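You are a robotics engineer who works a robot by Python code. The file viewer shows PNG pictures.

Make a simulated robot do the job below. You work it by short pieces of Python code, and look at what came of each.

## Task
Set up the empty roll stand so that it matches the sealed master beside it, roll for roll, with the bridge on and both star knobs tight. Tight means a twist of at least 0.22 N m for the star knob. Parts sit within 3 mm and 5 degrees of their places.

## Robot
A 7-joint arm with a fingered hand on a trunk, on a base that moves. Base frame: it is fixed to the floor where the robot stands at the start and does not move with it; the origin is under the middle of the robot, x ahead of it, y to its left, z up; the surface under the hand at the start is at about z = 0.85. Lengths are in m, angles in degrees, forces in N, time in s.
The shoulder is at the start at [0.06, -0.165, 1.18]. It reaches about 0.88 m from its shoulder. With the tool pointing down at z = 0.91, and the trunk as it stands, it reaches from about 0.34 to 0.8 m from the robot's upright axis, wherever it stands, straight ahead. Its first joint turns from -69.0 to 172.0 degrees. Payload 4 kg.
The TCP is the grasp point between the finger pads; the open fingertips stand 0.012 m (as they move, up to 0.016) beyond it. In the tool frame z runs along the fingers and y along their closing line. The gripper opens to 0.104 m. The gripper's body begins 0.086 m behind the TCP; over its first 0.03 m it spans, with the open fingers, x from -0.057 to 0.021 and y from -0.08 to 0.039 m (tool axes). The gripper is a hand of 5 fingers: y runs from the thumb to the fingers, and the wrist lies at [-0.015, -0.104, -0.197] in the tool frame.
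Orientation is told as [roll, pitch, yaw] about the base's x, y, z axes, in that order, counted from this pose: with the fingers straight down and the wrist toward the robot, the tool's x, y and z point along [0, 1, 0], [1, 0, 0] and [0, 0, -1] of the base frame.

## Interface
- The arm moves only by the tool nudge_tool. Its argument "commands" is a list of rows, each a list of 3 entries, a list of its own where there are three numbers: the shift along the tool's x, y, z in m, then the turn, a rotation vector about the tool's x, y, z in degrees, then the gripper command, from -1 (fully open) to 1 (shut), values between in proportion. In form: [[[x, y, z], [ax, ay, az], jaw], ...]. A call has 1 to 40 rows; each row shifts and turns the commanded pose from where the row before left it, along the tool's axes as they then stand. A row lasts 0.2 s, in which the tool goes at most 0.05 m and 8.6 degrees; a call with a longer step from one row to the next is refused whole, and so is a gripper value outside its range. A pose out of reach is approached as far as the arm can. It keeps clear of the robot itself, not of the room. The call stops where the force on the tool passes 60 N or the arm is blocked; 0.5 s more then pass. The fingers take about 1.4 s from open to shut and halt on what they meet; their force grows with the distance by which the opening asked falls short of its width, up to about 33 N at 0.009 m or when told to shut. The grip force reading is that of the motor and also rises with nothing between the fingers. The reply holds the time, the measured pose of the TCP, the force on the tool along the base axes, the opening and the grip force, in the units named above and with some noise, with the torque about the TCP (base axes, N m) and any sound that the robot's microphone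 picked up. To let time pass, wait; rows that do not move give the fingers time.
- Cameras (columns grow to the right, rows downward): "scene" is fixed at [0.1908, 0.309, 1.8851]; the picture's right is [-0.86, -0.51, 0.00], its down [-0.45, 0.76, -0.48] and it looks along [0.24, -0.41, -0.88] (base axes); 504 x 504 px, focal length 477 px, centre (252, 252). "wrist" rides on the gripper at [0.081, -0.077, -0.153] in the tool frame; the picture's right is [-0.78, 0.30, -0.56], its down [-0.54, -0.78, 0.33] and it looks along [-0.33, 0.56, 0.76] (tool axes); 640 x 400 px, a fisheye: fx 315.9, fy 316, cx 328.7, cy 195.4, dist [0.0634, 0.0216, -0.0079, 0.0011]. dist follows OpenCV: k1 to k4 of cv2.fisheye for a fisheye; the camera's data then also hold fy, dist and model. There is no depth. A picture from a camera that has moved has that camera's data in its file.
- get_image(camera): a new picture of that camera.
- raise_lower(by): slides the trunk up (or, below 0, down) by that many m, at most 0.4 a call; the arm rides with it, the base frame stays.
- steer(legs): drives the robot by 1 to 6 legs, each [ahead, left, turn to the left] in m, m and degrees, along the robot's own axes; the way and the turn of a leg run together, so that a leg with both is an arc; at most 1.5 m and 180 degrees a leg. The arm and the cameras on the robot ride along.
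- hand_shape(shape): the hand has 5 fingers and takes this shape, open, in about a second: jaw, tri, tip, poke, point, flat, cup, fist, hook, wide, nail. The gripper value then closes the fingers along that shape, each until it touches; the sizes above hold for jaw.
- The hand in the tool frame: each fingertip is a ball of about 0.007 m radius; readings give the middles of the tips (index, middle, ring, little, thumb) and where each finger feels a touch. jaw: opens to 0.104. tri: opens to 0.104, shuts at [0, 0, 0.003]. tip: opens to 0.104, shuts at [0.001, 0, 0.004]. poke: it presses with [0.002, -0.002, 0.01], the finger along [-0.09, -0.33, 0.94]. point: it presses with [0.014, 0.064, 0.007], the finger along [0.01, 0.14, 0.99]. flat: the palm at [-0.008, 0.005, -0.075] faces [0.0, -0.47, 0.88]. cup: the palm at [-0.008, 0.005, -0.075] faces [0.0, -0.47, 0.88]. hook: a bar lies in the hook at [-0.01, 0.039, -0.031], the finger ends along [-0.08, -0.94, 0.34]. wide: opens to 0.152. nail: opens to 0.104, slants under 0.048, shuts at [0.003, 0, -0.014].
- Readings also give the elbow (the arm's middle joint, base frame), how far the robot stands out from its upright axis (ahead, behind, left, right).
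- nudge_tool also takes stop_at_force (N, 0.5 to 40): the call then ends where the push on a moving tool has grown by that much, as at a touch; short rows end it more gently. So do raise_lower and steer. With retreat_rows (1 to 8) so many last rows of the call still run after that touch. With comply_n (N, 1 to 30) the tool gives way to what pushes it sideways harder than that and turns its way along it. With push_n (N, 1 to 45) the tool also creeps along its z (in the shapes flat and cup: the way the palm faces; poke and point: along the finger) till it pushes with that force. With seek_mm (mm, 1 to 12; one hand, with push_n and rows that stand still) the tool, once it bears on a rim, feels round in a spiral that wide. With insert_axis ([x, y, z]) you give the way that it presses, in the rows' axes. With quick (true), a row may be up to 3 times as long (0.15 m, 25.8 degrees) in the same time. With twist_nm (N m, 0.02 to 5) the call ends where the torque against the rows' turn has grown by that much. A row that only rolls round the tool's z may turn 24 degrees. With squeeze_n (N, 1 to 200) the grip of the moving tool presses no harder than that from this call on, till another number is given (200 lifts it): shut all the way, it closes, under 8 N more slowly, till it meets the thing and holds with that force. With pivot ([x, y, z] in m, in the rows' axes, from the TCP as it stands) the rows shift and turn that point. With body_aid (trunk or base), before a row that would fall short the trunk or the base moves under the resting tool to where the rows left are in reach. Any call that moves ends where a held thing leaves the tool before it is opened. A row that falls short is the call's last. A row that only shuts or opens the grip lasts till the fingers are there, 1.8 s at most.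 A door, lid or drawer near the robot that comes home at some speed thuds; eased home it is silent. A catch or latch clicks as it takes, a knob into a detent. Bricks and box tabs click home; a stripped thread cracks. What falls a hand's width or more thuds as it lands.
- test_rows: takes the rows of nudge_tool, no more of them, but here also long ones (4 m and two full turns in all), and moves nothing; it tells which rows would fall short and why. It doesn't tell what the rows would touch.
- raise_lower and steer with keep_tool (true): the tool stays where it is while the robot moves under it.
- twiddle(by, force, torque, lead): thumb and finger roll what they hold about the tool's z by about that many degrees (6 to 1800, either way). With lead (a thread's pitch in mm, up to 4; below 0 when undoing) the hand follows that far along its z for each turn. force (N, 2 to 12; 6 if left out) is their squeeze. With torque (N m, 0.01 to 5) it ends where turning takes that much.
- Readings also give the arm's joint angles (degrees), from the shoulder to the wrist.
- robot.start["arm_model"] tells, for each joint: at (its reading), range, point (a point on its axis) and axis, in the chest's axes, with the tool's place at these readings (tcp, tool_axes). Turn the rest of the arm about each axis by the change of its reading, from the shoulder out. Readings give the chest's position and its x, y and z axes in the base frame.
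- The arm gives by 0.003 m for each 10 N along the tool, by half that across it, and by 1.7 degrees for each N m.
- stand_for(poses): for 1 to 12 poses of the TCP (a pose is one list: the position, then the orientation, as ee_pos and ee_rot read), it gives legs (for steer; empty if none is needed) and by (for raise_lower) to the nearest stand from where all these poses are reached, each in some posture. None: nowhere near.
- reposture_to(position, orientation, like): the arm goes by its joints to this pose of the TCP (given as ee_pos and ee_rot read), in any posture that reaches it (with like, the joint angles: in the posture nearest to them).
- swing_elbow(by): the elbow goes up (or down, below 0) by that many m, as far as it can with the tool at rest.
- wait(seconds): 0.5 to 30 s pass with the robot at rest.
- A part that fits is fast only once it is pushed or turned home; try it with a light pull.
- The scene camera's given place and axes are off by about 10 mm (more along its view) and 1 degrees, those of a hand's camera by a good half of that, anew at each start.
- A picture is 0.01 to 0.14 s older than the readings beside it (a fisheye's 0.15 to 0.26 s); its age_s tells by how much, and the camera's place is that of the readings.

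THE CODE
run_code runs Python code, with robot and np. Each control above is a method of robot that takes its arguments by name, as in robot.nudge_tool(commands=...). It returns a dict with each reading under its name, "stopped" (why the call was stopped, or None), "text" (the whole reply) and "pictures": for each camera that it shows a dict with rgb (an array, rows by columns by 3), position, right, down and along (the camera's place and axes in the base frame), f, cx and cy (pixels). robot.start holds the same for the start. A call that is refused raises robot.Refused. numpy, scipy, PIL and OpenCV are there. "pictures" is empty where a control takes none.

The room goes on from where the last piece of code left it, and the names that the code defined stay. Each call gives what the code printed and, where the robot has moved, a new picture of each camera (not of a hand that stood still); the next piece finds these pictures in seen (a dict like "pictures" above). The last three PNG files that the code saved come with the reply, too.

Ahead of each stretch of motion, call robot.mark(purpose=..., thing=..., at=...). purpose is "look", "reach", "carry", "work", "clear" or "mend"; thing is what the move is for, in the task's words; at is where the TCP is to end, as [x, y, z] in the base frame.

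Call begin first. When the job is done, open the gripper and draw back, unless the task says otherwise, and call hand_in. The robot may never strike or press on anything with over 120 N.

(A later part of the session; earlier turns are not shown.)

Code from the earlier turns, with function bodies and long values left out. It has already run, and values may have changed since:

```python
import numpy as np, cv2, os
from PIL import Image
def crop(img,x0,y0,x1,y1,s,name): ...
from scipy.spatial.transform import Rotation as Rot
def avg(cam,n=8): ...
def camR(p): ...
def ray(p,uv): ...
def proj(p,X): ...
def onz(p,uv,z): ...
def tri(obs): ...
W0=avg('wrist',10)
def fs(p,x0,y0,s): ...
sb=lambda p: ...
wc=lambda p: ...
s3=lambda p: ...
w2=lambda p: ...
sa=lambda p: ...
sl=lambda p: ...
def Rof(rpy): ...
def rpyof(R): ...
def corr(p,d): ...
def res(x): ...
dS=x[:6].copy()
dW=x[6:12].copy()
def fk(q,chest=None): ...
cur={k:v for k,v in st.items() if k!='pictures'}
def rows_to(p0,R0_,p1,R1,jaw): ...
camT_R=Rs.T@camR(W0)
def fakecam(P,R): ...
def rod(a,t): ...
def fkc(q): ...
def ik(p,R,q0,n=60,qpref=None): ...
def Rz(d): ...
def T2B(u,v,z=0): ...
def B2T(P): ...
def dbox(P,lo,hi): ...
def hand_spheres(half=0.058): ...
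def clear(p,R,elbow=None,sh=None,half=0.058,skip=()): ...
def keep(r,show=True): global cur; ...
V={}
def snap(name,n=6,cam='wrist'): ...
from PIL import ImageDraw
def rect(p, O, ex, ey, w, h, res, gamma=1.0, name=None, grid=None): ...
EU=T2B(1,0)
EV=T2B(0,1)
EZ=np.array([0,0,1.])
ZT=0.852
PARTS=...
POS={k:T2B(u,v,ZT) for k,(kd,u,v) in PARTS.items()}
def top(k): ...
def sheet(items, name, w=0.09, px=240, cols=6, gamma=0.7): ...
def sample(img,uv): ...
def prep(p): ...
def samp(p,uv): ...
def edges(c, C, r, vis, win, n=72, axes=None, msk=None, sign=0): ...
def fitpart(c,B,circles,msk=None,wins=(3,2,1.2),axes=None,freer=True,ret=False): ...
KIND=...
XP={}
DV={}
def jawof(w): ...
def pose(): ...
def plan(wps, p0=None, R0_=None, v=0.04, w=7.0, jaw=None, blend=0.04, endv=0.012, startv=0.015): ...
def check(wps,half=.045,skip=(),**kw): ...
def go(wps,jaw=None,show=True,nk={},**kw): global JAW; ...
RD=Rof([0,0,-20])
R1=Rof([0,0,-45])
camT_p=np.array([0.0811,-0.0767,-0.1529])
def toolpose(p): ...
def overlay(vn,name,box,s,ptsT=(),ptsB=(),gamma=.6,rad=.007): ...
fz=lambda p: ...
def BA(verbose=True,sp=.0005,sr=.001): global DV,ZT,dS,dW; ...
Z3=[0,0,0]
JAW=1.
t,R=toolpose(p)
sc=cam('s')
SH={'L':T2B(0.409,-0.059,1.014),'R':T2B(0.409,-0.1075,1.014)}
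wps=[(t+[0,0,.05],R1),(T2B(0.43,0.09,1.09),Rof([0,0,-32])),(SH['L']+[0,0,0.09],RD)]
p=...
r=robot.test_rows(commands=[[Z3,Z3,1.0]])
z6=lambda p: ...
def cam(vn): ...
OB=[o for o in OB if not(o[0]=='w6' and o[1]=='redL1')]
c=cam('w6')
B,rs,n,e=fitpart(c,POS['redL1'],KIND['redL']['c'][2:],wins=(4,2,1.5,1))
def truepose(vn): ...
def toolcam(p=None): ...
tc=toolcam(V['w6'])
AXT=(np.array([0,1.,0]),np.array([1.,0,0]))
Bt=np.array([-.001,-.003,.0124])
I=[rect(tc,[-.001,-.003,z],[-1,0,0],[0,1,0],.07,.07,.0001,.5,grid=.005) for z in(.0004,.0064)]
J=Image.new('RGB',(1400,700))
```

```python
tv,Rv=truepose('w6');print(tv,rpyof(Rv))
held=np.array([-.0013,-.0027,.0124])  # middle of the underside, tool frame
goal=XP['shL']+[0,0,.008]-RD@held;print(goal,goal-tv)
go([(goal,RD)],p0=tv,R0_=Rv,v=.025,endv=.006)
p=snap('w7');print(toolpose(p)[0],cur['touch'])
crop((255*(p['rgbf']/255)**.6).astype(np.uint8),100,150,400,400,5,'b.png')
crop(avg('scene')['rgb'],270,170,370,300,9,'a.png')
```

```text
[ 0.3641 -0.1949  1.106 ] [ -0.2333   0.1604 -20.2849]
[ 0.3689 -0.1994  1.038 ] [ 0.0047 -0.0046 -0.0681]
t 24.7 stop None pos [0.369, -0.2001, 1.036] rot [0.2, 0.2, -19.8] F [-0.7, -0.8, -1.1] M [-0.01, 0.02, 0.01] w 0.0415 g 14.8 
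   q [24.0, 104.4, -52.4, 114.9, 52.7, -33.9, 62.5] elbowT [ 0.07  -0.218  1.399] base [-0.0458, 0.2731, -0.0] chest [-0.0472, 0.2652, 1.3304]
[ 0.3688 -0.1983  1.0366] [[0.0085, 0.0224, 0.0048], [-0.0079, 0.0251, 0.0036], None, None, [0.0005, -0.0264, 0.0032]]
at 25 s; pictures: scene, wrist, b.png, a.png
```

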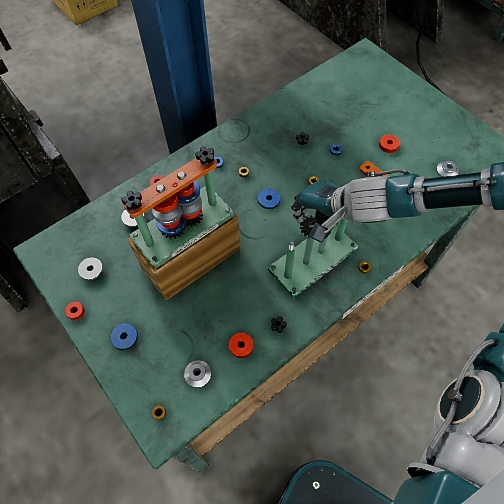

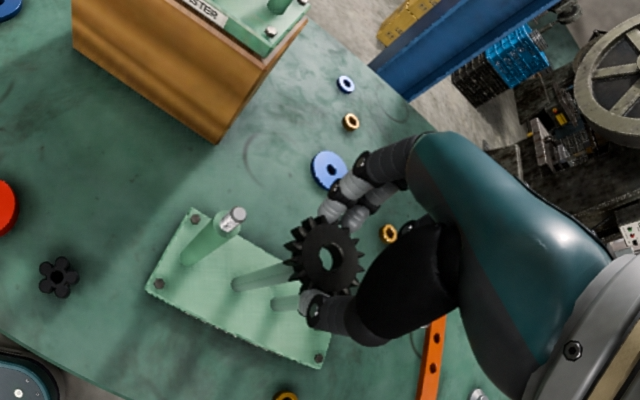

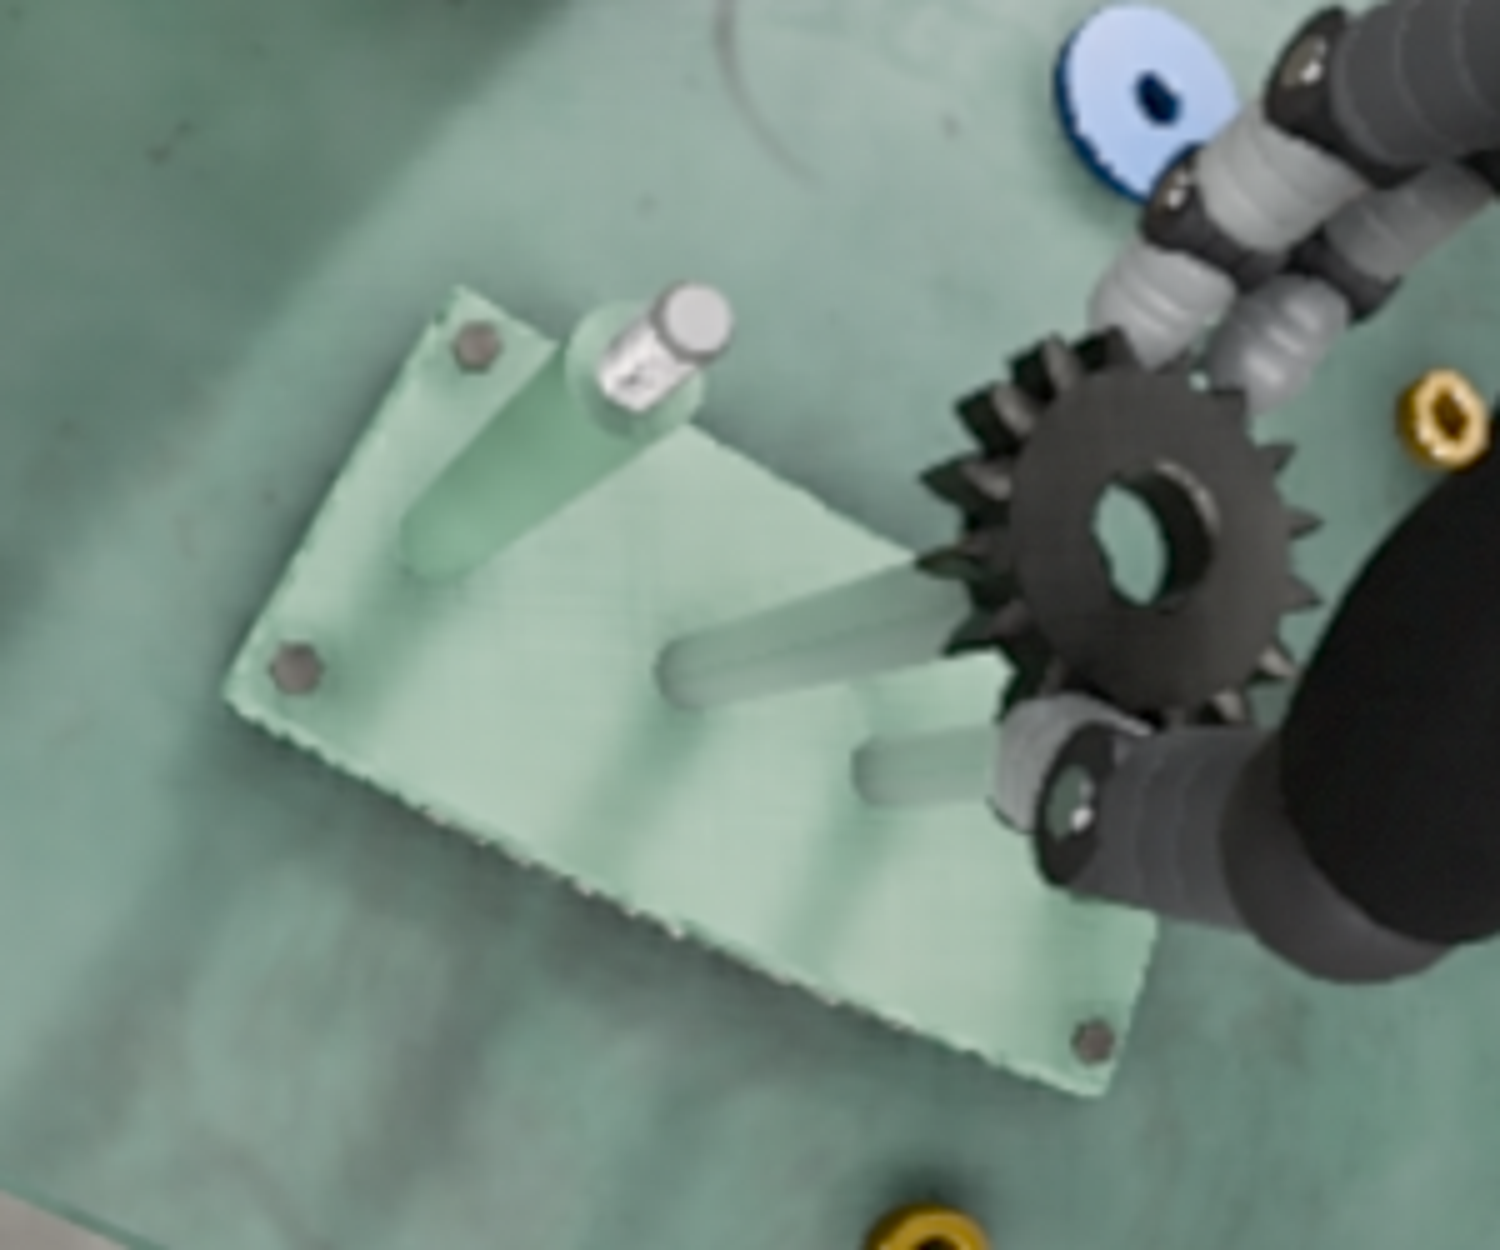

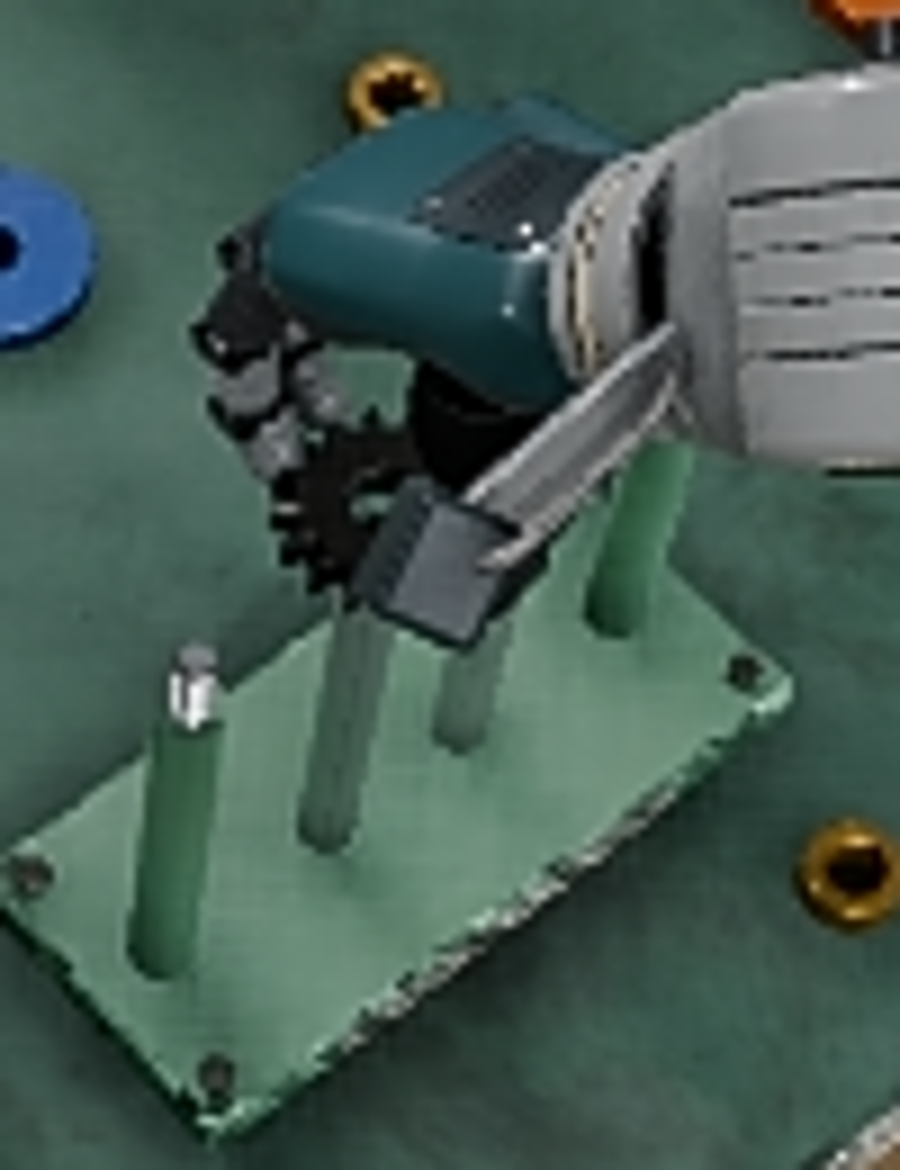

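```python
z7=lambda p:fs(p,100,150,5)
OB=[o for o in OB if o[1] not in('blkFL',)]
OB+=[('w7','m_e_postLtop',z7((695,318)),.25),('w7','m_e_scrBL',z7((477,346)),.3),('w7','m_e_scrFL',z7((297,668)),.3),('w7','e_scrFR',z7((1094,1042)),.3)]
OB=[o for o in OB if not(o[0]=='w6' and o[1]=='m_e_scrFL')]
c=cam('w7')
for k in 'brass2 blueS1 brass3'.split():
    kd=KIND[PARTS[k][0]];B,rs,n,e=fitpart(c,POS[k],kd['c'],wins=(2,1.5,1));print(k,(B2T(B-POS[k])*1000).round(1),(rs*1000).round(1),n,round(e,2));OB.append(('w7',k,proj(c,B+[0,0,kd['h']])[0],.35))
OB.append(('w7','blueL2',z7((1158,99)),.4))
BA(sp=.0015,sr=.0012)
print({k:B2T(XP[k]).round(4).tolist() for k in ('m_e_postLtop','shL','m_e_scrBL','m_e_scrFL','e_scrFR')})
tv,Rv=truepose('w7');print(tv,rpyof(Rv),'shaft tip in tool',Rv.T@(XP['shL']-tv),'held',held)
c=cam('w7');pts_=[]
for dv,r_,z1 in[(0,.0072,1.016),(-.0483,.0072,1.016),(.0584,.0085,1.0)]:
    A=XP['shL']+EV*dv;d=(A-c['position'])*[1,1,0];d/=np.linalg.norm(d);nn=np.cross(d,EZ)
    pts_+=[A*[1,1,0]+[0,0,z]+s*r_*nn for z in np.arange(.867,z1,.004) for s in(1,-1)]
    pts_+=[A*[1,1,0]+[0,0,z]+r_*np.array([np.cos(a),np.sin(a),0]) for z in(.867,z1) for a in np.arange(0,6.28,.3)]
overlay('w7','a.png',(150,190,370,330),6,ptsB=pts_)
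```

```text
brass2 [-0.6  2.3  0. ] [14.3  6.2] 104 0.16
blueS1 [-0.2  1.7  0. ] [16.6  5.8] 108 0.15
brass3 [-2.7  3.8  0. ] [14.5  7. ] 101 0.18
cost 26.1 n 83 dS [-0.43 -0.93 -0.43] [-2.9 -4.  -9.9] dW [-0.46  0.43  0.09] [-2.2 -0.3  2.2] +- [0.14 0.17 0.14] [0.8 0.7 1.7] ZT 0.8497 0.0005
s  [('e_scrFR', [0.0, 2.0])]
s1  []
w0 (array([0.01, 0.  , 0.02]), array([-1.2,  1.1, -0.7])) []
w1 (array([ 0.03,  0.01, -0.02]), array([ 0.5, -1.5,  0.6])) []
w2 (array([ 0.01, -0.02,  0.03]), array([-0.6,  0.2,  0.7])) []
w3 (array([-0.01, -0.01,  0.01]), array([-1.2,  1. , -0.6])) []
w6 (array([ 0.  , -0.03,  0.01]), array([1.2, 1.5, 1.5])) []
w7 (array([-0.12,  0.09, -0.04]), array([ 0.6, -0.9, -0.5])) []
tool pts [ 0.3 -0.5 -1.1 -0.2  0.9  0.7]
{'m_e_postLtop': [0.4119, -0.0044, 1.0244], 'shL': [0.412, -0.0624, 1.0173], 'm_e_scrBL': [0.4499, 0.0095, 0.868], 'm_e_scrFL': [0.3749, 0.0091, 0.871], 'e_scrFR': [0.3759, -0.1857, 0.8623]}
[ 0.369  -0.1986  1.0377] [  0.2273   0.1614 -19.6878] shaft tip in tool [-0.0021 -0.0027  0.0204] held [-0.0013 -0.0027  0.0124]
at 25 s; pictures: a.png
```

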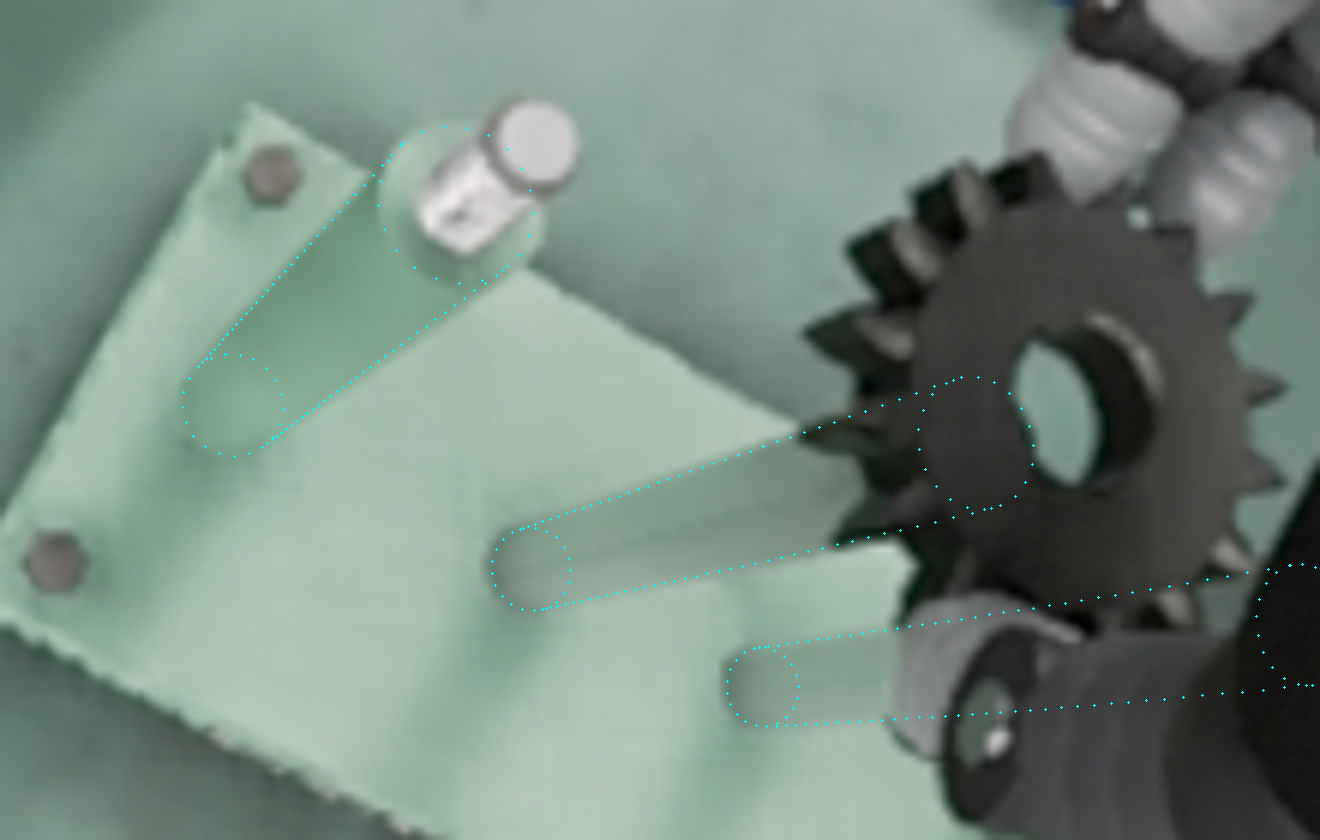

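```python
def line(d,n,jaw=None): return [[[float(a)/n for a in d],Z3,JAW if jaw is None else jaw]]*n
tv,Rv=truepose('w7');dn=Rv.T@np.array([0,0,-1.])
rows=line(dn*.004+[-.0008,0,0],1)+line(dn*.012,4)+line(dn*.044,9)
r=keep(robot.nudge_tool(commands=rows,stop_at_force=5));print(r['fingertips'],r.get('touch'))
p=snap('w8');print(toolpose(p)[0])
crop((255*(p['rgbf']/255)**.6).astype(np.uint8),100,100,460,400,4,'b.png')
```

```text
t 27.9 stop None pos [0.3688, -0.2002, 0.9767] rot [0.2, 0.2, -19.8] F [-0.8, -1.5, -1.5] M [0.01, 0.01, -0.02] w 0.0414 g 14.6 
   q [22.9, 97.7, -57.6, 110.8, 40.5, -31.8, 70.2] elbowT [ 0.086 -0.218  1.361] base [-0.0458, 0.2731, -0.0] chest [-0.0492, 0.2651, 1.328]
[[0.0081, 0.0247, 0.0037], [-0.0081, 0.0282, 0.003], [-0.0257, -0.0035, -0.0651], [-0.0367, -0.0047, -0.071], [0.0006, -0.0308, 0.0031]] [[0.0088, 0.0222, 0.0042], [-0.0075, 0.0235, 0.0032], None, None, [0.0, -0.0275, 0.0028]]
[ 0.3681 -0.1972  0.9765]
at 28 s; pictures: scene, wrist, b.png
```

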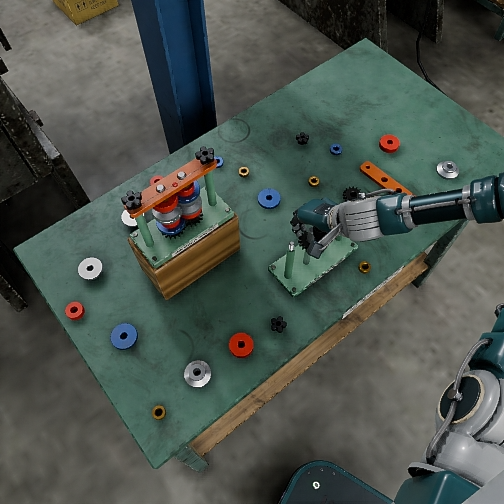

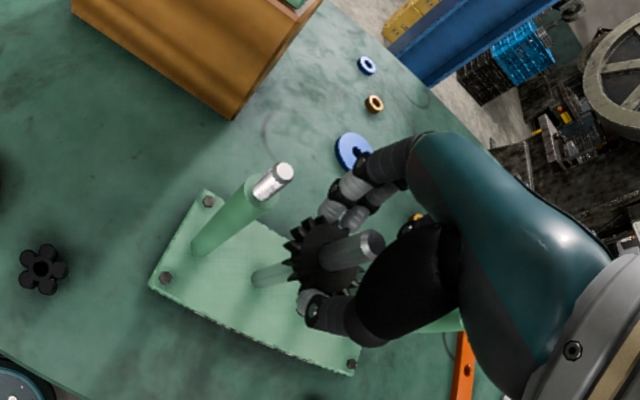

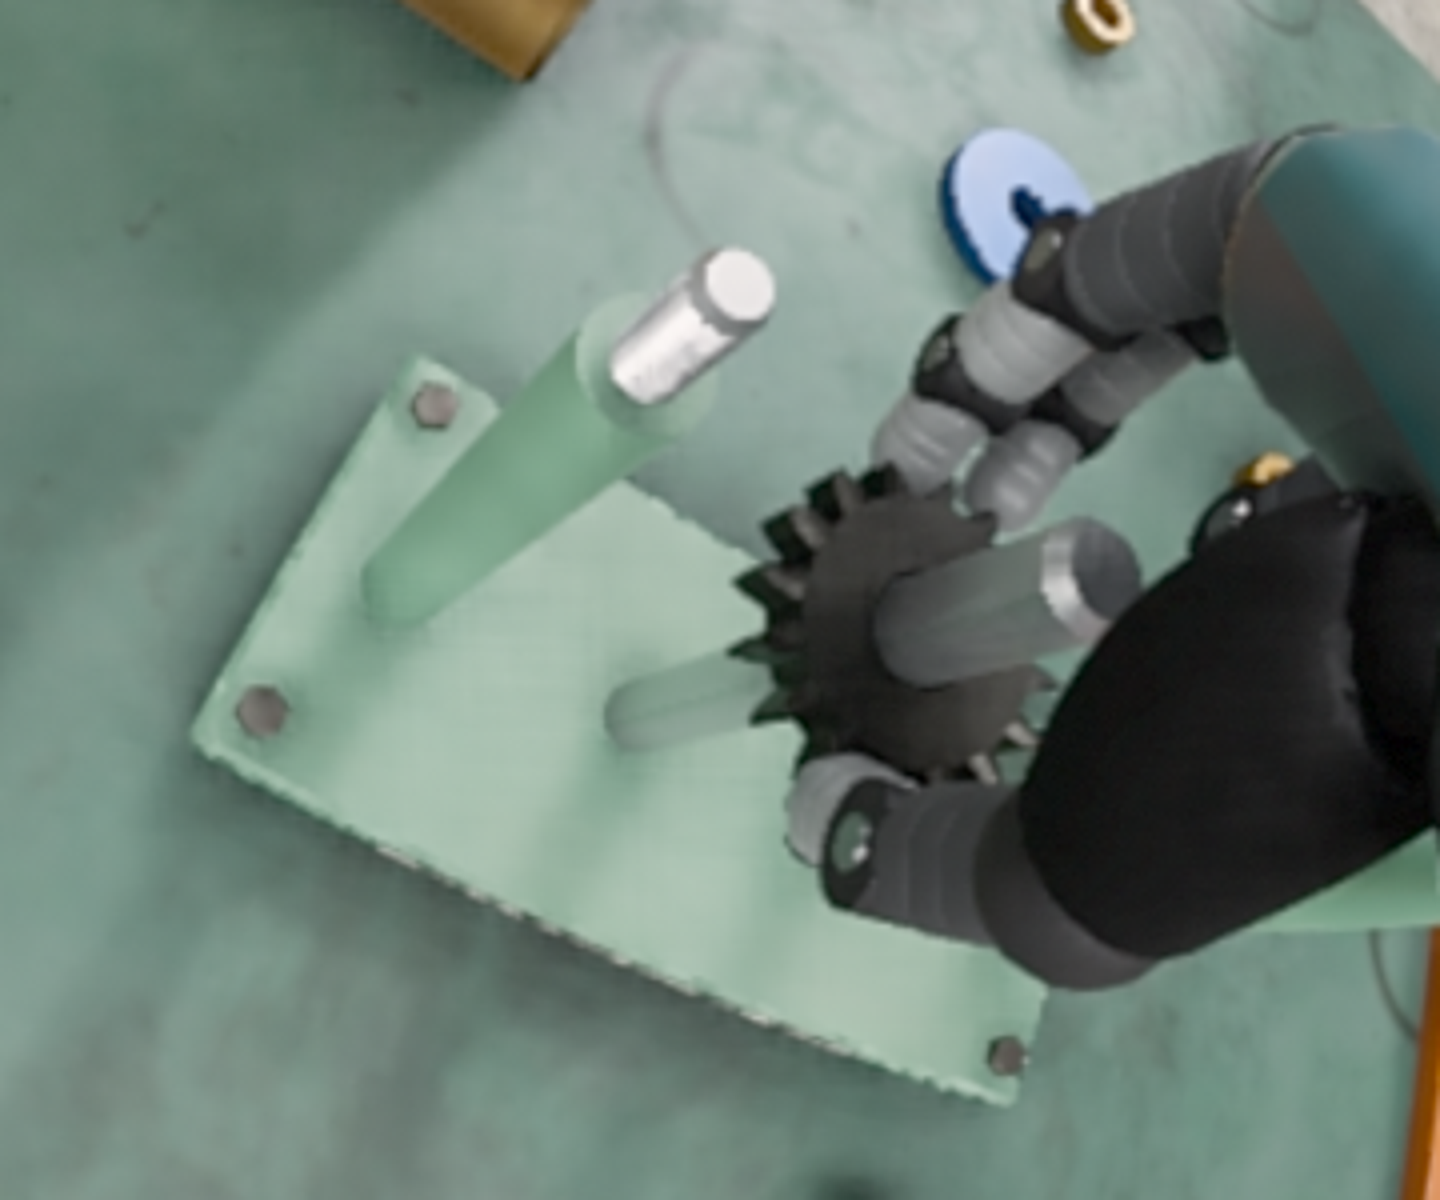

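```python
r=keep(robot.nudge_tool(commands=line(dn*.012,3),stop_at_force=4));print(r['fingertips'],r.get('touch'))
robot.mark(purpose='clear',thing='gear on the left shaft',at=[0.369,-0.2,1.05])
JAW=jawof(.064)
r=keep(robot.nudge_tool(commands=[[Z3,Z3,JAW]]));print(r['text'])
p=snap('w9')
crop((255*(p['rgbf']/255)**.6).astype(np.uint8),100,100,460,400,4,'b.png')
```

```text
t 29.1 stop stopped in row 3: the force on the tool changed by as much as was asked; the commanded pose now lies on the row's line, as far along as the tool got pos [0.3684, -0.2016, 0.9732] rot [-0.1, 0.2, -19.4] F [-0.3, 0.1, -1.1] M [-0.03, 0.11, 0.04] w 0.0417 g 15.0 
   q [22.7, 97.1, -57.5, 110.2, 40.3, -32.0, 69.5] elbowT [ 0.087 -0.216  1.356] base [-0.0458, 0.2732, -0.0] chest [-0.049, 0.2647, 1.3296]
[[0.0081, 0.0237, 0.0035], [-0.0081, 0.0282, 0.003], [-0.0257, -0.0035, -0.0651], [-0.0367, -0.0047, -0.071], [-0.0004, -0.032, 0.0032]] [[0.0072, 0.0218, 0.0045], [-0.0077, 0.0232, 0.0035], None, [-0.037, -0.0033, -0.0488], [0.0004, -0.0294, 0.0029]]
t 30.8 stop None pos [0.3698, -0.1993, 0.9743] rot [-0.3, 0.0, -19.5] F [0.0, 2.4, 2.1] M [-0.19, 0.09, 0.02] w 0.0636 g 0.1 
   q [22.8, 97.1, -57.6, 110.5, 39.8, -32.2, 70.0] elbowT [ 0.087 -0.216  1.356] base [-0.0458, 0.2731, -0.0] chest [-0.0488, 0.2672, 1.3297]
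clock: 30.8
ee_pos: [0.3698, -0.1993, 0.9743]
ee_rot: [-0.3, 0.0, -19.5]
wrist_force: [0.0, 2.4, 2.1]
mean force: [0.32, 0.63, 0.11]
wrist_torque: [-0.19, 0.09, 0.02]
gripper_width: 0.0636
grasp_force: 0.1
shape: tri
fingertips: [[0.008, 0.0386, 0.0043], [-0.0087, 0.0388, 0.0026], [-0.0249, -0.0063, -0.0561], [-0.0365, -0.0077, -0.0601], [-0.0002, -0.0409, 0.0038]]
touch: [-, -, -, [-0.0423, 0.0002, -0.042], -]
joint angles: [22.8, 97.1, -57.6, 110.5, 39.8, -32.2, 70.0]
elbow: [0.0073, -0.2329, 1.3565]
joints allow a turn about the tool's z of: [140.0, -10.0]
trunk travel left (down, up): [-0.825, 0.085]
robot x, y, heading: [-0.0458, 0.2731, -0.0]
stands out: [0.486, 0.24, 0.24, 0.57]
chest position: [-0.0488, 0.2672, 1.3297]
chest axes: [[1.0, 0.0001, -0.001], [-0.0001, 1.0, 0.0035], [0.001, -0.0035, 1.0]]
at 31 s; pictures: scene, wrist, b.png
```

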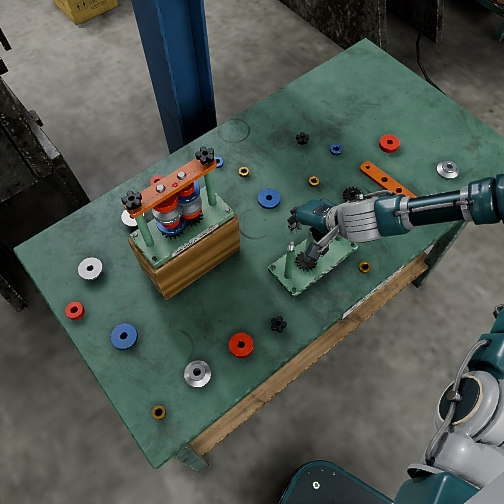

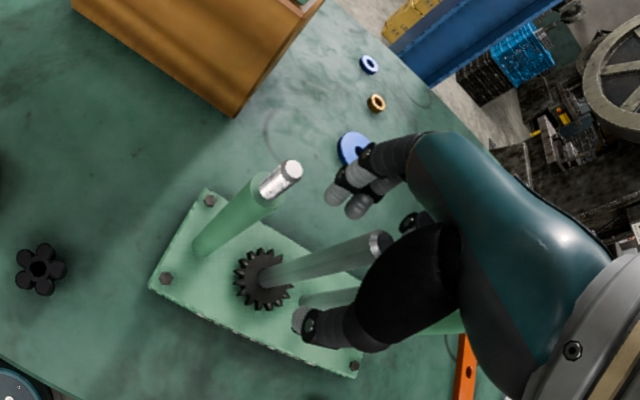

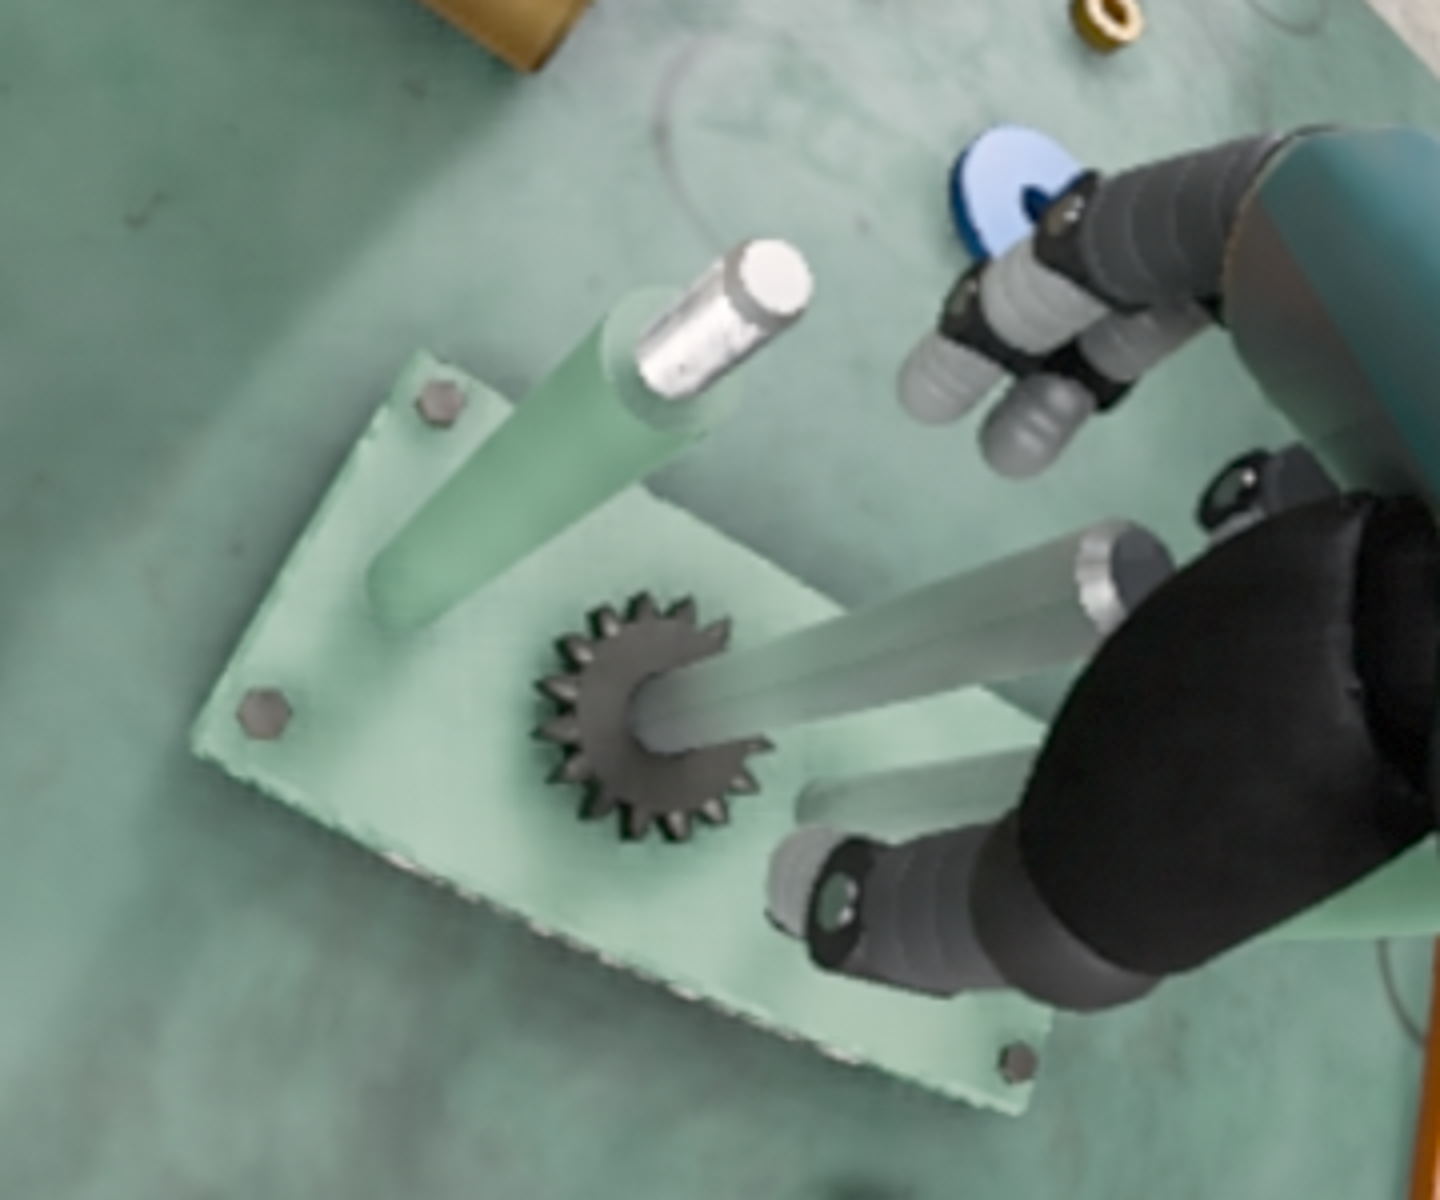

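```python
FEAT={'m_e_postLtop':[(.0042,0,'all',-1)],'m_e_scrBL':[(.0043,0,'all',1)],'m_e_scrFL':[(.0043,0,'all',1)],'e_scrFR':[(.0043,0,'all',1)]}
OB=[o for o in OB if not(o[1] in FEAT and o[0] in('w6','w7','w3'))]
XP['e_scrFR']=T2B(.3755,-.1825,.870)
for vn in('w3','w6','w7','w8','w9'):
    c=cam(vn)
    for k,cc in FEAT.items():
        if vn=='w3' and k!='m_e_scrFL': continue
        B,rs,n,e=fitpart(c,XP[k],cc,wins=(4,2.5,1.5,1) if k=='m_e_postLtop' else (3,2,1.5,1));print(vn,k,(B2T(B-XP[k])*1e3).round(1),(rs*1e3).round(1),n,round(e,2));OB.append((vn,k,proj(c,B)[0],.25))
```

```text
w3 m_e_scrFL [-0.2 -0.2  0. ] [6.] 57 0.26
w6 m_e_postLtop [0.3 0.1 0. ] [4.] 72 0.11
w6 m_e_scrBL [-0.6 -0.3  0. ] [5.4] 72 0.1
w6 m_e_scrFL [-0.8  0.2  0. ] [4.9] 72 0.19
w6 e_scrFR [-1.   0.9  0. ] [5.4] 72 0.21
w7 m_e_postLtop [ 0.2 -0.4  0. ] [3.9] 72 0.11
w7 m_e_scrBL [-0.2 -0.2  0. ] [5.6] 68 0.2
w7 m_e_scrFL [-0.2  0.2  0. ] [5.1] 72 0.1
w7 e_scrFR [-0.6  2.3  0. ] [5.5] 72 0.11
w8 m_e_postLtop [-2.4  2.1  0. ] [3.9] 72 0.14
w8 m_e_scrBL [-0.2 -0.1  0. ] [3.7] 46 0.22
w8 m_e_scrFL [-2.2  1.7  0. ] [5.] 69 0.25
w8 e_scrFR [-2.3  4.4  0. ] [5.5] 72 0.2
w9 m_e_postLtop [0.7 0.6 0. ] [4.] 72 0.17
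w9 m_e_scrBL [-0.3 -0.1  0. ] [5.6] 65 0.21
w9 m_e_scrFL [-0.5  0.4  0. ] [5.1] 72 0.2
w9 e_scrFR [-0.6  1.1  0. ] [5.5] 68 0.2
at 31 s; pictures: none, as the robot has not moved
```

```python
FEAT={'m_e_postLtop':[(.004,0,'all',-1)],'m_e_scrBL':[(.0054,0,'all',1)],'m_e_scrFL':[(.0052,0,'all',1)],'e_scrFR':[(.0054,0,'all',1)]}
OB=[o for o in OB if not(o[0]=='w8' and o[1]=='m_e_scrBL')]
z8=lambda p:fs(p,100,100,4)
OB.append(('w8','m_e_scrBL',z8((434,405)),.3))
def setpose(p,wt):
    if 'given' not in p: p['given']=toolpose(p)
    tg,Rg=p['given'];te,Re=np.array(p['st']['ee_pos']),Rof(p['st']['ee_rot'])
    t=tg*(1-wt)+te*wt;R=Rg@Rot.from_rotvec(Rot.from_matrix(Rg.T@Re).as_rotvec()*wt).as_matrix()
    p['position']=t+R@camT_p;p['right'],p['down'],p['along']=(R@camT_R).T
U,_,Vt=np.linalg.svd(camT_R);camT_R=U@Vt
for wt in(0,.5,1):
    for vn,p in V.items():
        if p.get('model')=='fisheye': setpose(p,wt)
    print('wt',wt);BA(verbose=wt in(0,1),sp=.001,sr=.0012)
for vn,p in V.items():
    if 'given' in p: print(vn,((p['st']['ee_pos']-p['given'][0])*1e3).round(1),(np.array(p['st']['ee_rot'])-rpyof(p['given'][1])).round(2))
```

```text
wt 0
cost 38.9 n 92 dS [-0.45 -0.93 -0.45] [-2.9 -4.1 -9.9] dW [-0.44  0.4   0.09] [-2.1 -0.2  2.2] +- [0.13 0.16 0.13] [0.7 0.6 1.4] ZT 0.8497 0.0005
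s  [('e_scrFR', [-0.6, 1.6])]
s1  []
w0 (array([ 0.  , -0.01,  0.01]), array([-1.2,  0.9, -0.8])) []
w1 (array([ 0.05,  0.02, -0.02]), array([ 0.4, -1. ,  0.5])) []
w2 (array([ 0.01, -0.02,  0.02]), array([-0.7,  0.2,  0.5])) []
w3 (array([-0.03, -0.01,  0.03]), array([-1.3,  1.3, -1. ])) []
w6 (array([-0.  , -0.01, -0.01]), array([0.9, 1.4, 1.7])) []
w7 (array([-0.21,  0.17, -0.15]), array([ 0.1, -1.4, -1.1])) []
w8 (array([-0.02,  0.01, -0.01]), array([ 2.3, -0.8, -0. ])) []
w9 (array([ 0.05, -0.04,  0.07]), array([-0. ,  0.7,  0.6])) []
tool pts [ 0.3 -0.6 -1.1 -0.3  0.8  0.6]
wt 0.5
cost 34.0 n 92 dS [-0.46 -0.98 -0.46] [-1.4 -4.7 -8.6] dW [-0.41  0.36  0.09] [-1.9 -0.1  2.6] +- [0.12 0.15 0.13] [0.7 0.6 1.4] ZT 0.8497 0.0005
wt 1
cost 34.1 n 92 dS [-0.45 -1.03 -0.44] [-0.  -4.9 -7.6] dW [-0.39  0.35  0.11] [-1.8 -0.   2.7] +- [0.12 0.16 0.13] [0.7 0.6 1.4] ZT 0.8496 0.0005
s  [('e_scrFR', [-0.6, 1.6])]
s1  []
w0 (array([0.04, 0.05, 0.02]), array([ 0.2, -0.5, -0.3])) []
w1 (array([-0.03, -0.02,  0.02]), array([-0.5,  0.1,  0.2])) []
w2 (array([ 0.01,  0.  , -0.  ]), array([0.4, 0.4, 1.8])) []
w3 (array([-0.03, -0.01,  0.01]), array([-0.5,  1.6, -0.6])) []
w6 (array([-0.02,  0.01, -0.02]), array([1.2, 0.1, 1.4])) []
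w7 (array([-0.06,  0.1 , -0.19]), array([-0.3, -0.9, -1.9])) []
w8 (array([ 0.02, -0.03, -0.02]), array([ 0.5, -0.1, -0.6])) []
w9 (array([ 0.03, -0.06,  0.12]), array([-0.7,  0.6,  0.9])) []
tool pts [ 0.3 -0.6 -1.1 -0.3  0.7  0.9]
w0 [-3.  -0.9 -1.7] [-0.  0.  0.]
w1 [ 0.6 -0.9  0.5] [-0.17 -0.1   0.11]
w2 [-1.1  0.5 -0.5] [ 0.04  0.01 -0.06]
w3 [ 0.4 -0.3  0.1] [-0.05 -0.08 -0.07]
w4 [0.4 0.  0.8] [-0.09 -0.14  0.04]
w5 [-0.9 -0.6  0. ] [-0.1  -0.15 -0.01]
w6 [-1.4 -1.2 -1.4] [ 0.01 -0.03 -0.03]
w7 [ 0.2 -1.8 -0.6] [-0.16  0.1  -0.18]
w8 [ 0.7 -3.   0.2] [-0.15  0.15 -0.22]
w9 [-0.5 -1.5  0.5] [-0.13  0.02 -0.03]
at 31 s; pictures: none, as the robot has not moved
```

```python
for vn,p in V.items():
    if p.get('model')=='fisheye': setpose(p,.7)
BA(verbose=False,sp=.001,sr=.0012)
print({k:B2T(XP[k]).round(4).tolist() for k in ('m_e_postLtop','shL','m_e_scrBL','m_e_scrFL','e_scrFR')})
def snap(name,n=5,cam='wrist'):
    p=avg(cam,n);p['st']=dict(cur);V[name]=p;DV.pop(name,None)
    if cam=='wrist': setpose(p,.7)
    prep(p);return p
def est(): 
    return toolpose(V[LAST])
def Ry(yawT): return Rof([0,0,yawT-20])
def bright(p,g=.6): return (255*(np.clip(p['rgbf'],0,255)/255)**g).astype(np.uint8)
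def look_part(k,vn,wins=(8,5,3,1.5,1),show='a.png'):
    kd=KIND[PARTS[k][0]];c=cam(vn);B,rs,n,e,EE=fitpart(c,POS[k],kd['c'],wins=wins,ret=True)
    print(k,'moved by',(B2T(B-POS[k])*1e3).round(1),'radii',(rs*1e3).round(1),n,round(e,2))
    if show: showfit(V[vn],proj(c,B)[0],EE,show,extra=[proj(c,B+[0,0,dz]+r_*np.stack([np.cos(A60),np.sin(A60),0*A60],1)) for (r_,dz,*_) in kd['c']])
    return B
A60=np.arange(60)*np.pi/30
def showfit(p,ctr,EE,name,half=70,s=5,extra=()):
    x0,y0=int(np.clip(ctr[0]-half,0,640-2*half)),int(np.clip(ctr[1]-half,0,400-2*half))
    im=Image.fromarray(bright(p)[y0:y0+2*half,x0:x0+2*half]).resize((2*half*s,2*half*s),Image.BICUBIC);d=ImageDraw.Draw(im)
    for L_,col in((EE,(255,0,255)),(extra,(255,255,0))):
        for E in L_:
            for e in E:
                u=(e-[x0,y0]+.5)*s-.5;d.rectangle([u[0]-.5,u[1]-.5,u[0]+.5,u[1]+.5],fill=col)
    im.save(name)
t,R=toolpose(V['w9'])
k='brass4';wps=[(t*[1,1,0]+[0,0,1.06],RD),(T2B(.325,-.15,1.06),RD),(POS[k]+[0,0,.055],RD)]
if check(wps,half=.04,skip=('stand','stacks'),p0=t,R0_=R,blend=.025):
    robot.mark(purpose='reach',thing='brass spacer for the left shaft',at=list(POS[k]+[0,0,.013]))
    rows,poses=plan(wps,p0=t,R0_=R,blend=.025)
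    print([(B2T(P).round(3).tolist(),clear(P,R_,half=.035)[1][0]) for P,R_ in poses])
    for i,row in enumerate(rows): row[2]=JAW if i<4 else jawof(.048)
    JAW=jawof(.048);keep(robot.nudge_tool(commands=rows));print(cur['fingertips'])
    snap('p');B=look_part(k,'p')
```

```text
cost 33.4 n 92 dS [-0.46 -1.   -0.46] [-0.8 -4.8 -8.2] dW [-0.4   0.35  0.1 ] [-1.9 -0.1  2.7] +- [0.12 0.15 0.13] [0.7 0.6 1.4] ZT 0.8496 0.0005
{'m_e_postLtop': [0.4122, -0.005, 1.024], 'shL': [0.4121, -0.063, 1.0171], 'm_e_scrBL': [0.4496, 0.0084, 0.8677], 'm_e_scrFL': [0.3745, 0.0084, 0.871], 'e_scrFR': [0.375, -0.1826, 0.8682]}
12 rows; clear ('plate', (0.022, 'hand')) ; every row is in reach
[([0.416, -0.06, 0.988], -0.009), ([0.416, -0.06, 1.015], 0.004), ([0.413, -0.063, 1.05], 0.018), ([0.394, -0.081, 1.06], 0.015), ([0.368, -0.108, 1.06], 0.013), ([0.341, -0.134, 1.06], 0.025), ([0.325, -0.151, 1.044], 0.034), ([0.322, -0.156, 1.008], 0.015), ([0.319, -0.16, 0.971], 0.002), ([0.317, -0.164, 0.938], 0.006), ([0.316, -0.167, 0.916], 0.009), ([0.315, -0.168, 0.905], 0.01)]
t 34.4 stop None pos [0.2389, -0.2661, 0.9051] rot [0.1, -0.1, -20.0] F [0.1, 0.3, 0.4] M [-0.01, 0.01, -0.02] w 0.0472 g 0.0 
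   q [71.4, 107.6, -121.3, 105.9, 15.4, -14.0, 81.1] elbowT [ 0.008 -0.236  1.345] base [-0.0458, 0.2731, -0.0] chest [-0.0505, 0.2655, 1.3298]
[[0.0092, 0.031, 0.0044], [-0.0091, 0.0305, 0.0045], [-0.0254, -0.0078, -0.0543], [-0.0359, -0.0083, -0.0618], [-0.001, -0.0316, 0.0026]]
brass4 moved by [ 2.3 -0.4  0. ] radii [13.9  7.9] 97 0.16
at 34 s; pictures: scene, wrist, a.png
```

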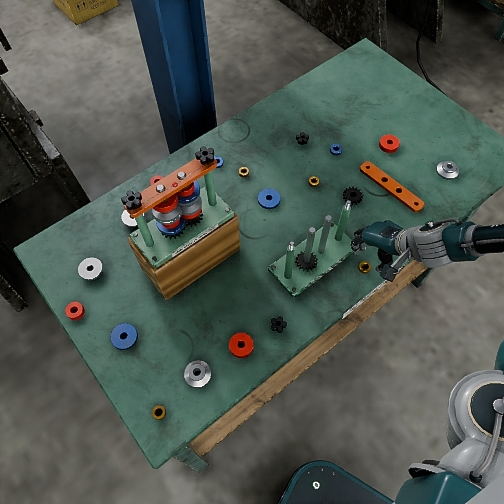

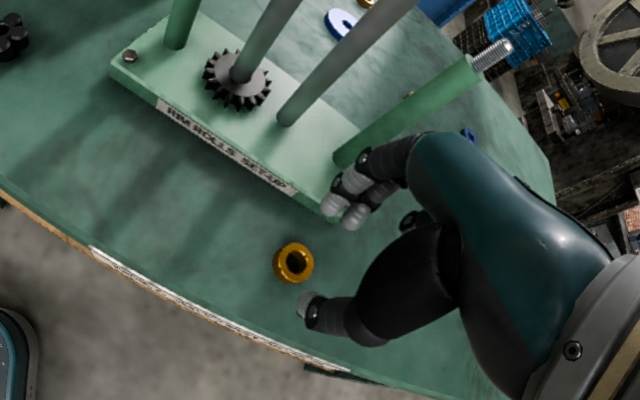

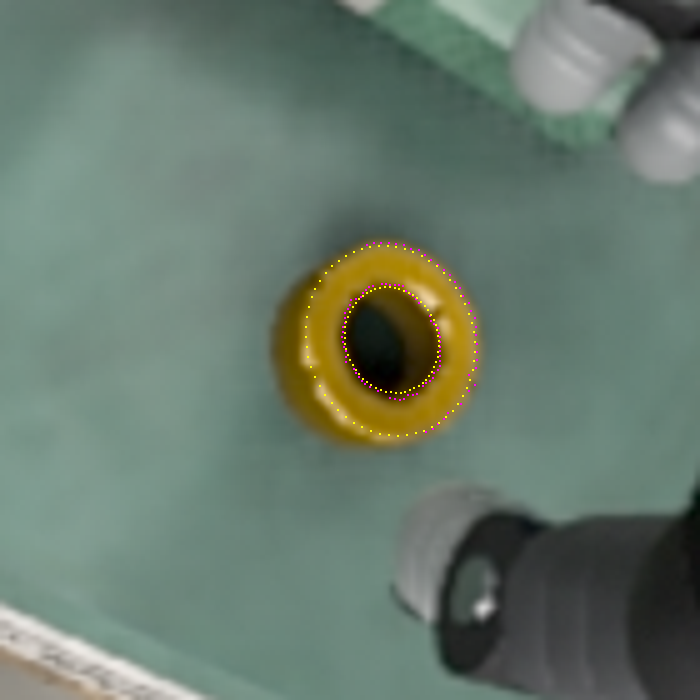

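```python
GZ={'gear':.0127,'brass':.0127,'blueL':.0122,'blueS':.0122,'redL':.014,'redS':.014,'coneU':.022,'coneD':.0238}
HELD=None
def grasp(k,B,vn='p',sq=15,R=None):
    global JAW,HELD
    kind=PARTS[k][0];t,R_=toolpose(V[vn]);R=Rof([0,0,round(rpyof(R_)[2])]) if R is None else R
    G=np.array([B[0],B[1],ZT+GZ[kind]])+R@np.array([0,.0008,0])
    rows,_=plan([(G,R)],p0=t,R0_=R_,v=.022,endv=.005)
    rows+=[[Z3,Z3,1.0]]*4;JAW=1.
    keep(robot.nudge_tool(commands=rows,squeeze_n=sq));print(cur['fingertips'],cur.get('touch'))
    p=snap('g');t,R_=toolpose(p);zb=(t[2]+cur['ee_pos'][2]+G[2])/3-ZT
    HELD=inhand(k,'g',np.array([0,-.001,zb]));return HELD
def fingermask(p,grow=.0085):
    tc=toolcam(p);m=np.zeros((400,640),np.uint8);ft=np.array(p['st']['fingertips'])
    for f,base in((ft[0],[.008,.05,-.04]),(ft[1],[-.009,.05,-.04]),(ft[4],[0,-.05,-.05])):
        for s in np.linspace(0,1,12):
            P=f+(np.array(base)-f)*s;u=proj(tc,P)[0];rr=(grow+(.006*s if f[1]<0 else .001*s))/np.linalg.norm(P-tc['position'])*316
            cv2.circle(m,(int(u[0]+.5),int(u[1]+.5)),int(rr+1),1,-1)
    cv2.fillPoly(m,[np.array([(350,300),(356,270),(375,243),(410,225),(640,200),(640,400),(350,400)])],1)
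    return m
def inhand(k,vn,B0,wins=(5,3,1.5,1),show='a.png'):
    kd=KIND[PARTS[k][0]];p=V[vn];tc=toolcam(p);m=fingermask(p)
    B,rs,n,e,EE=fitpart(tc,B0,kd['c'],axes=AXT,msk=m,wins=wins,ret=True)
    print(k,'in hand',(B*1e3).round(1),'radii',(rs*1e3).round(1),[len(E) for E in EE],round(e,2))
    if show: showfit(p,proj(tc,B)[0],EE,show,half=60,s=6,extra=[proj(tc,B-[0,0,dz]+r_*np.stack([np.cos(A60),np.sin(A60),0*A60],1)) for (r_,dz,*_) in kd['c']])
    return B
KIND['brass']['c']=[(.0139,.012,'far'),(.0079,.012,'all',1)]
grasp('brass4',B,sq=12)
```

```text
t 37.0 stop None pos [0.2395, -0.2658, 0.8631] rot [0.1, 0.0, -20.0] F [-1.1, 0.9, 6.7] M [0.07, 0.17, 0.01] w 0.0158 g 10.7 
   q [90.1, 104.0, -142.4, 99.7, 3.7, -13.4, 91.0] elbowT [ 0.022 -0.233  1.314] base [-0.0458, 0.2731, -0.0] chest [-0.0508, 0.2658, 1.3292]
[[0.0088, 0.0116, 0.0049], [-0.0091, 0.0123, 0.0043], [-0.0254, -0.0078, -0.0543], [-0.0359, -0.0083, -0.0618], [0.0005, -0.0257, 0.0043]] [[0.0063, 0.0104, 0.0089], [-0.0065, 0.0079, 0.0064], None, None, [0.0018, -0.0257, 0.01]]
brass4 in hand [ 0.7 -5.2 13.1] radii [13.5  8. ] [15, 60] 0.26
at 37 s; pictures: scene, wrist, a.png
```

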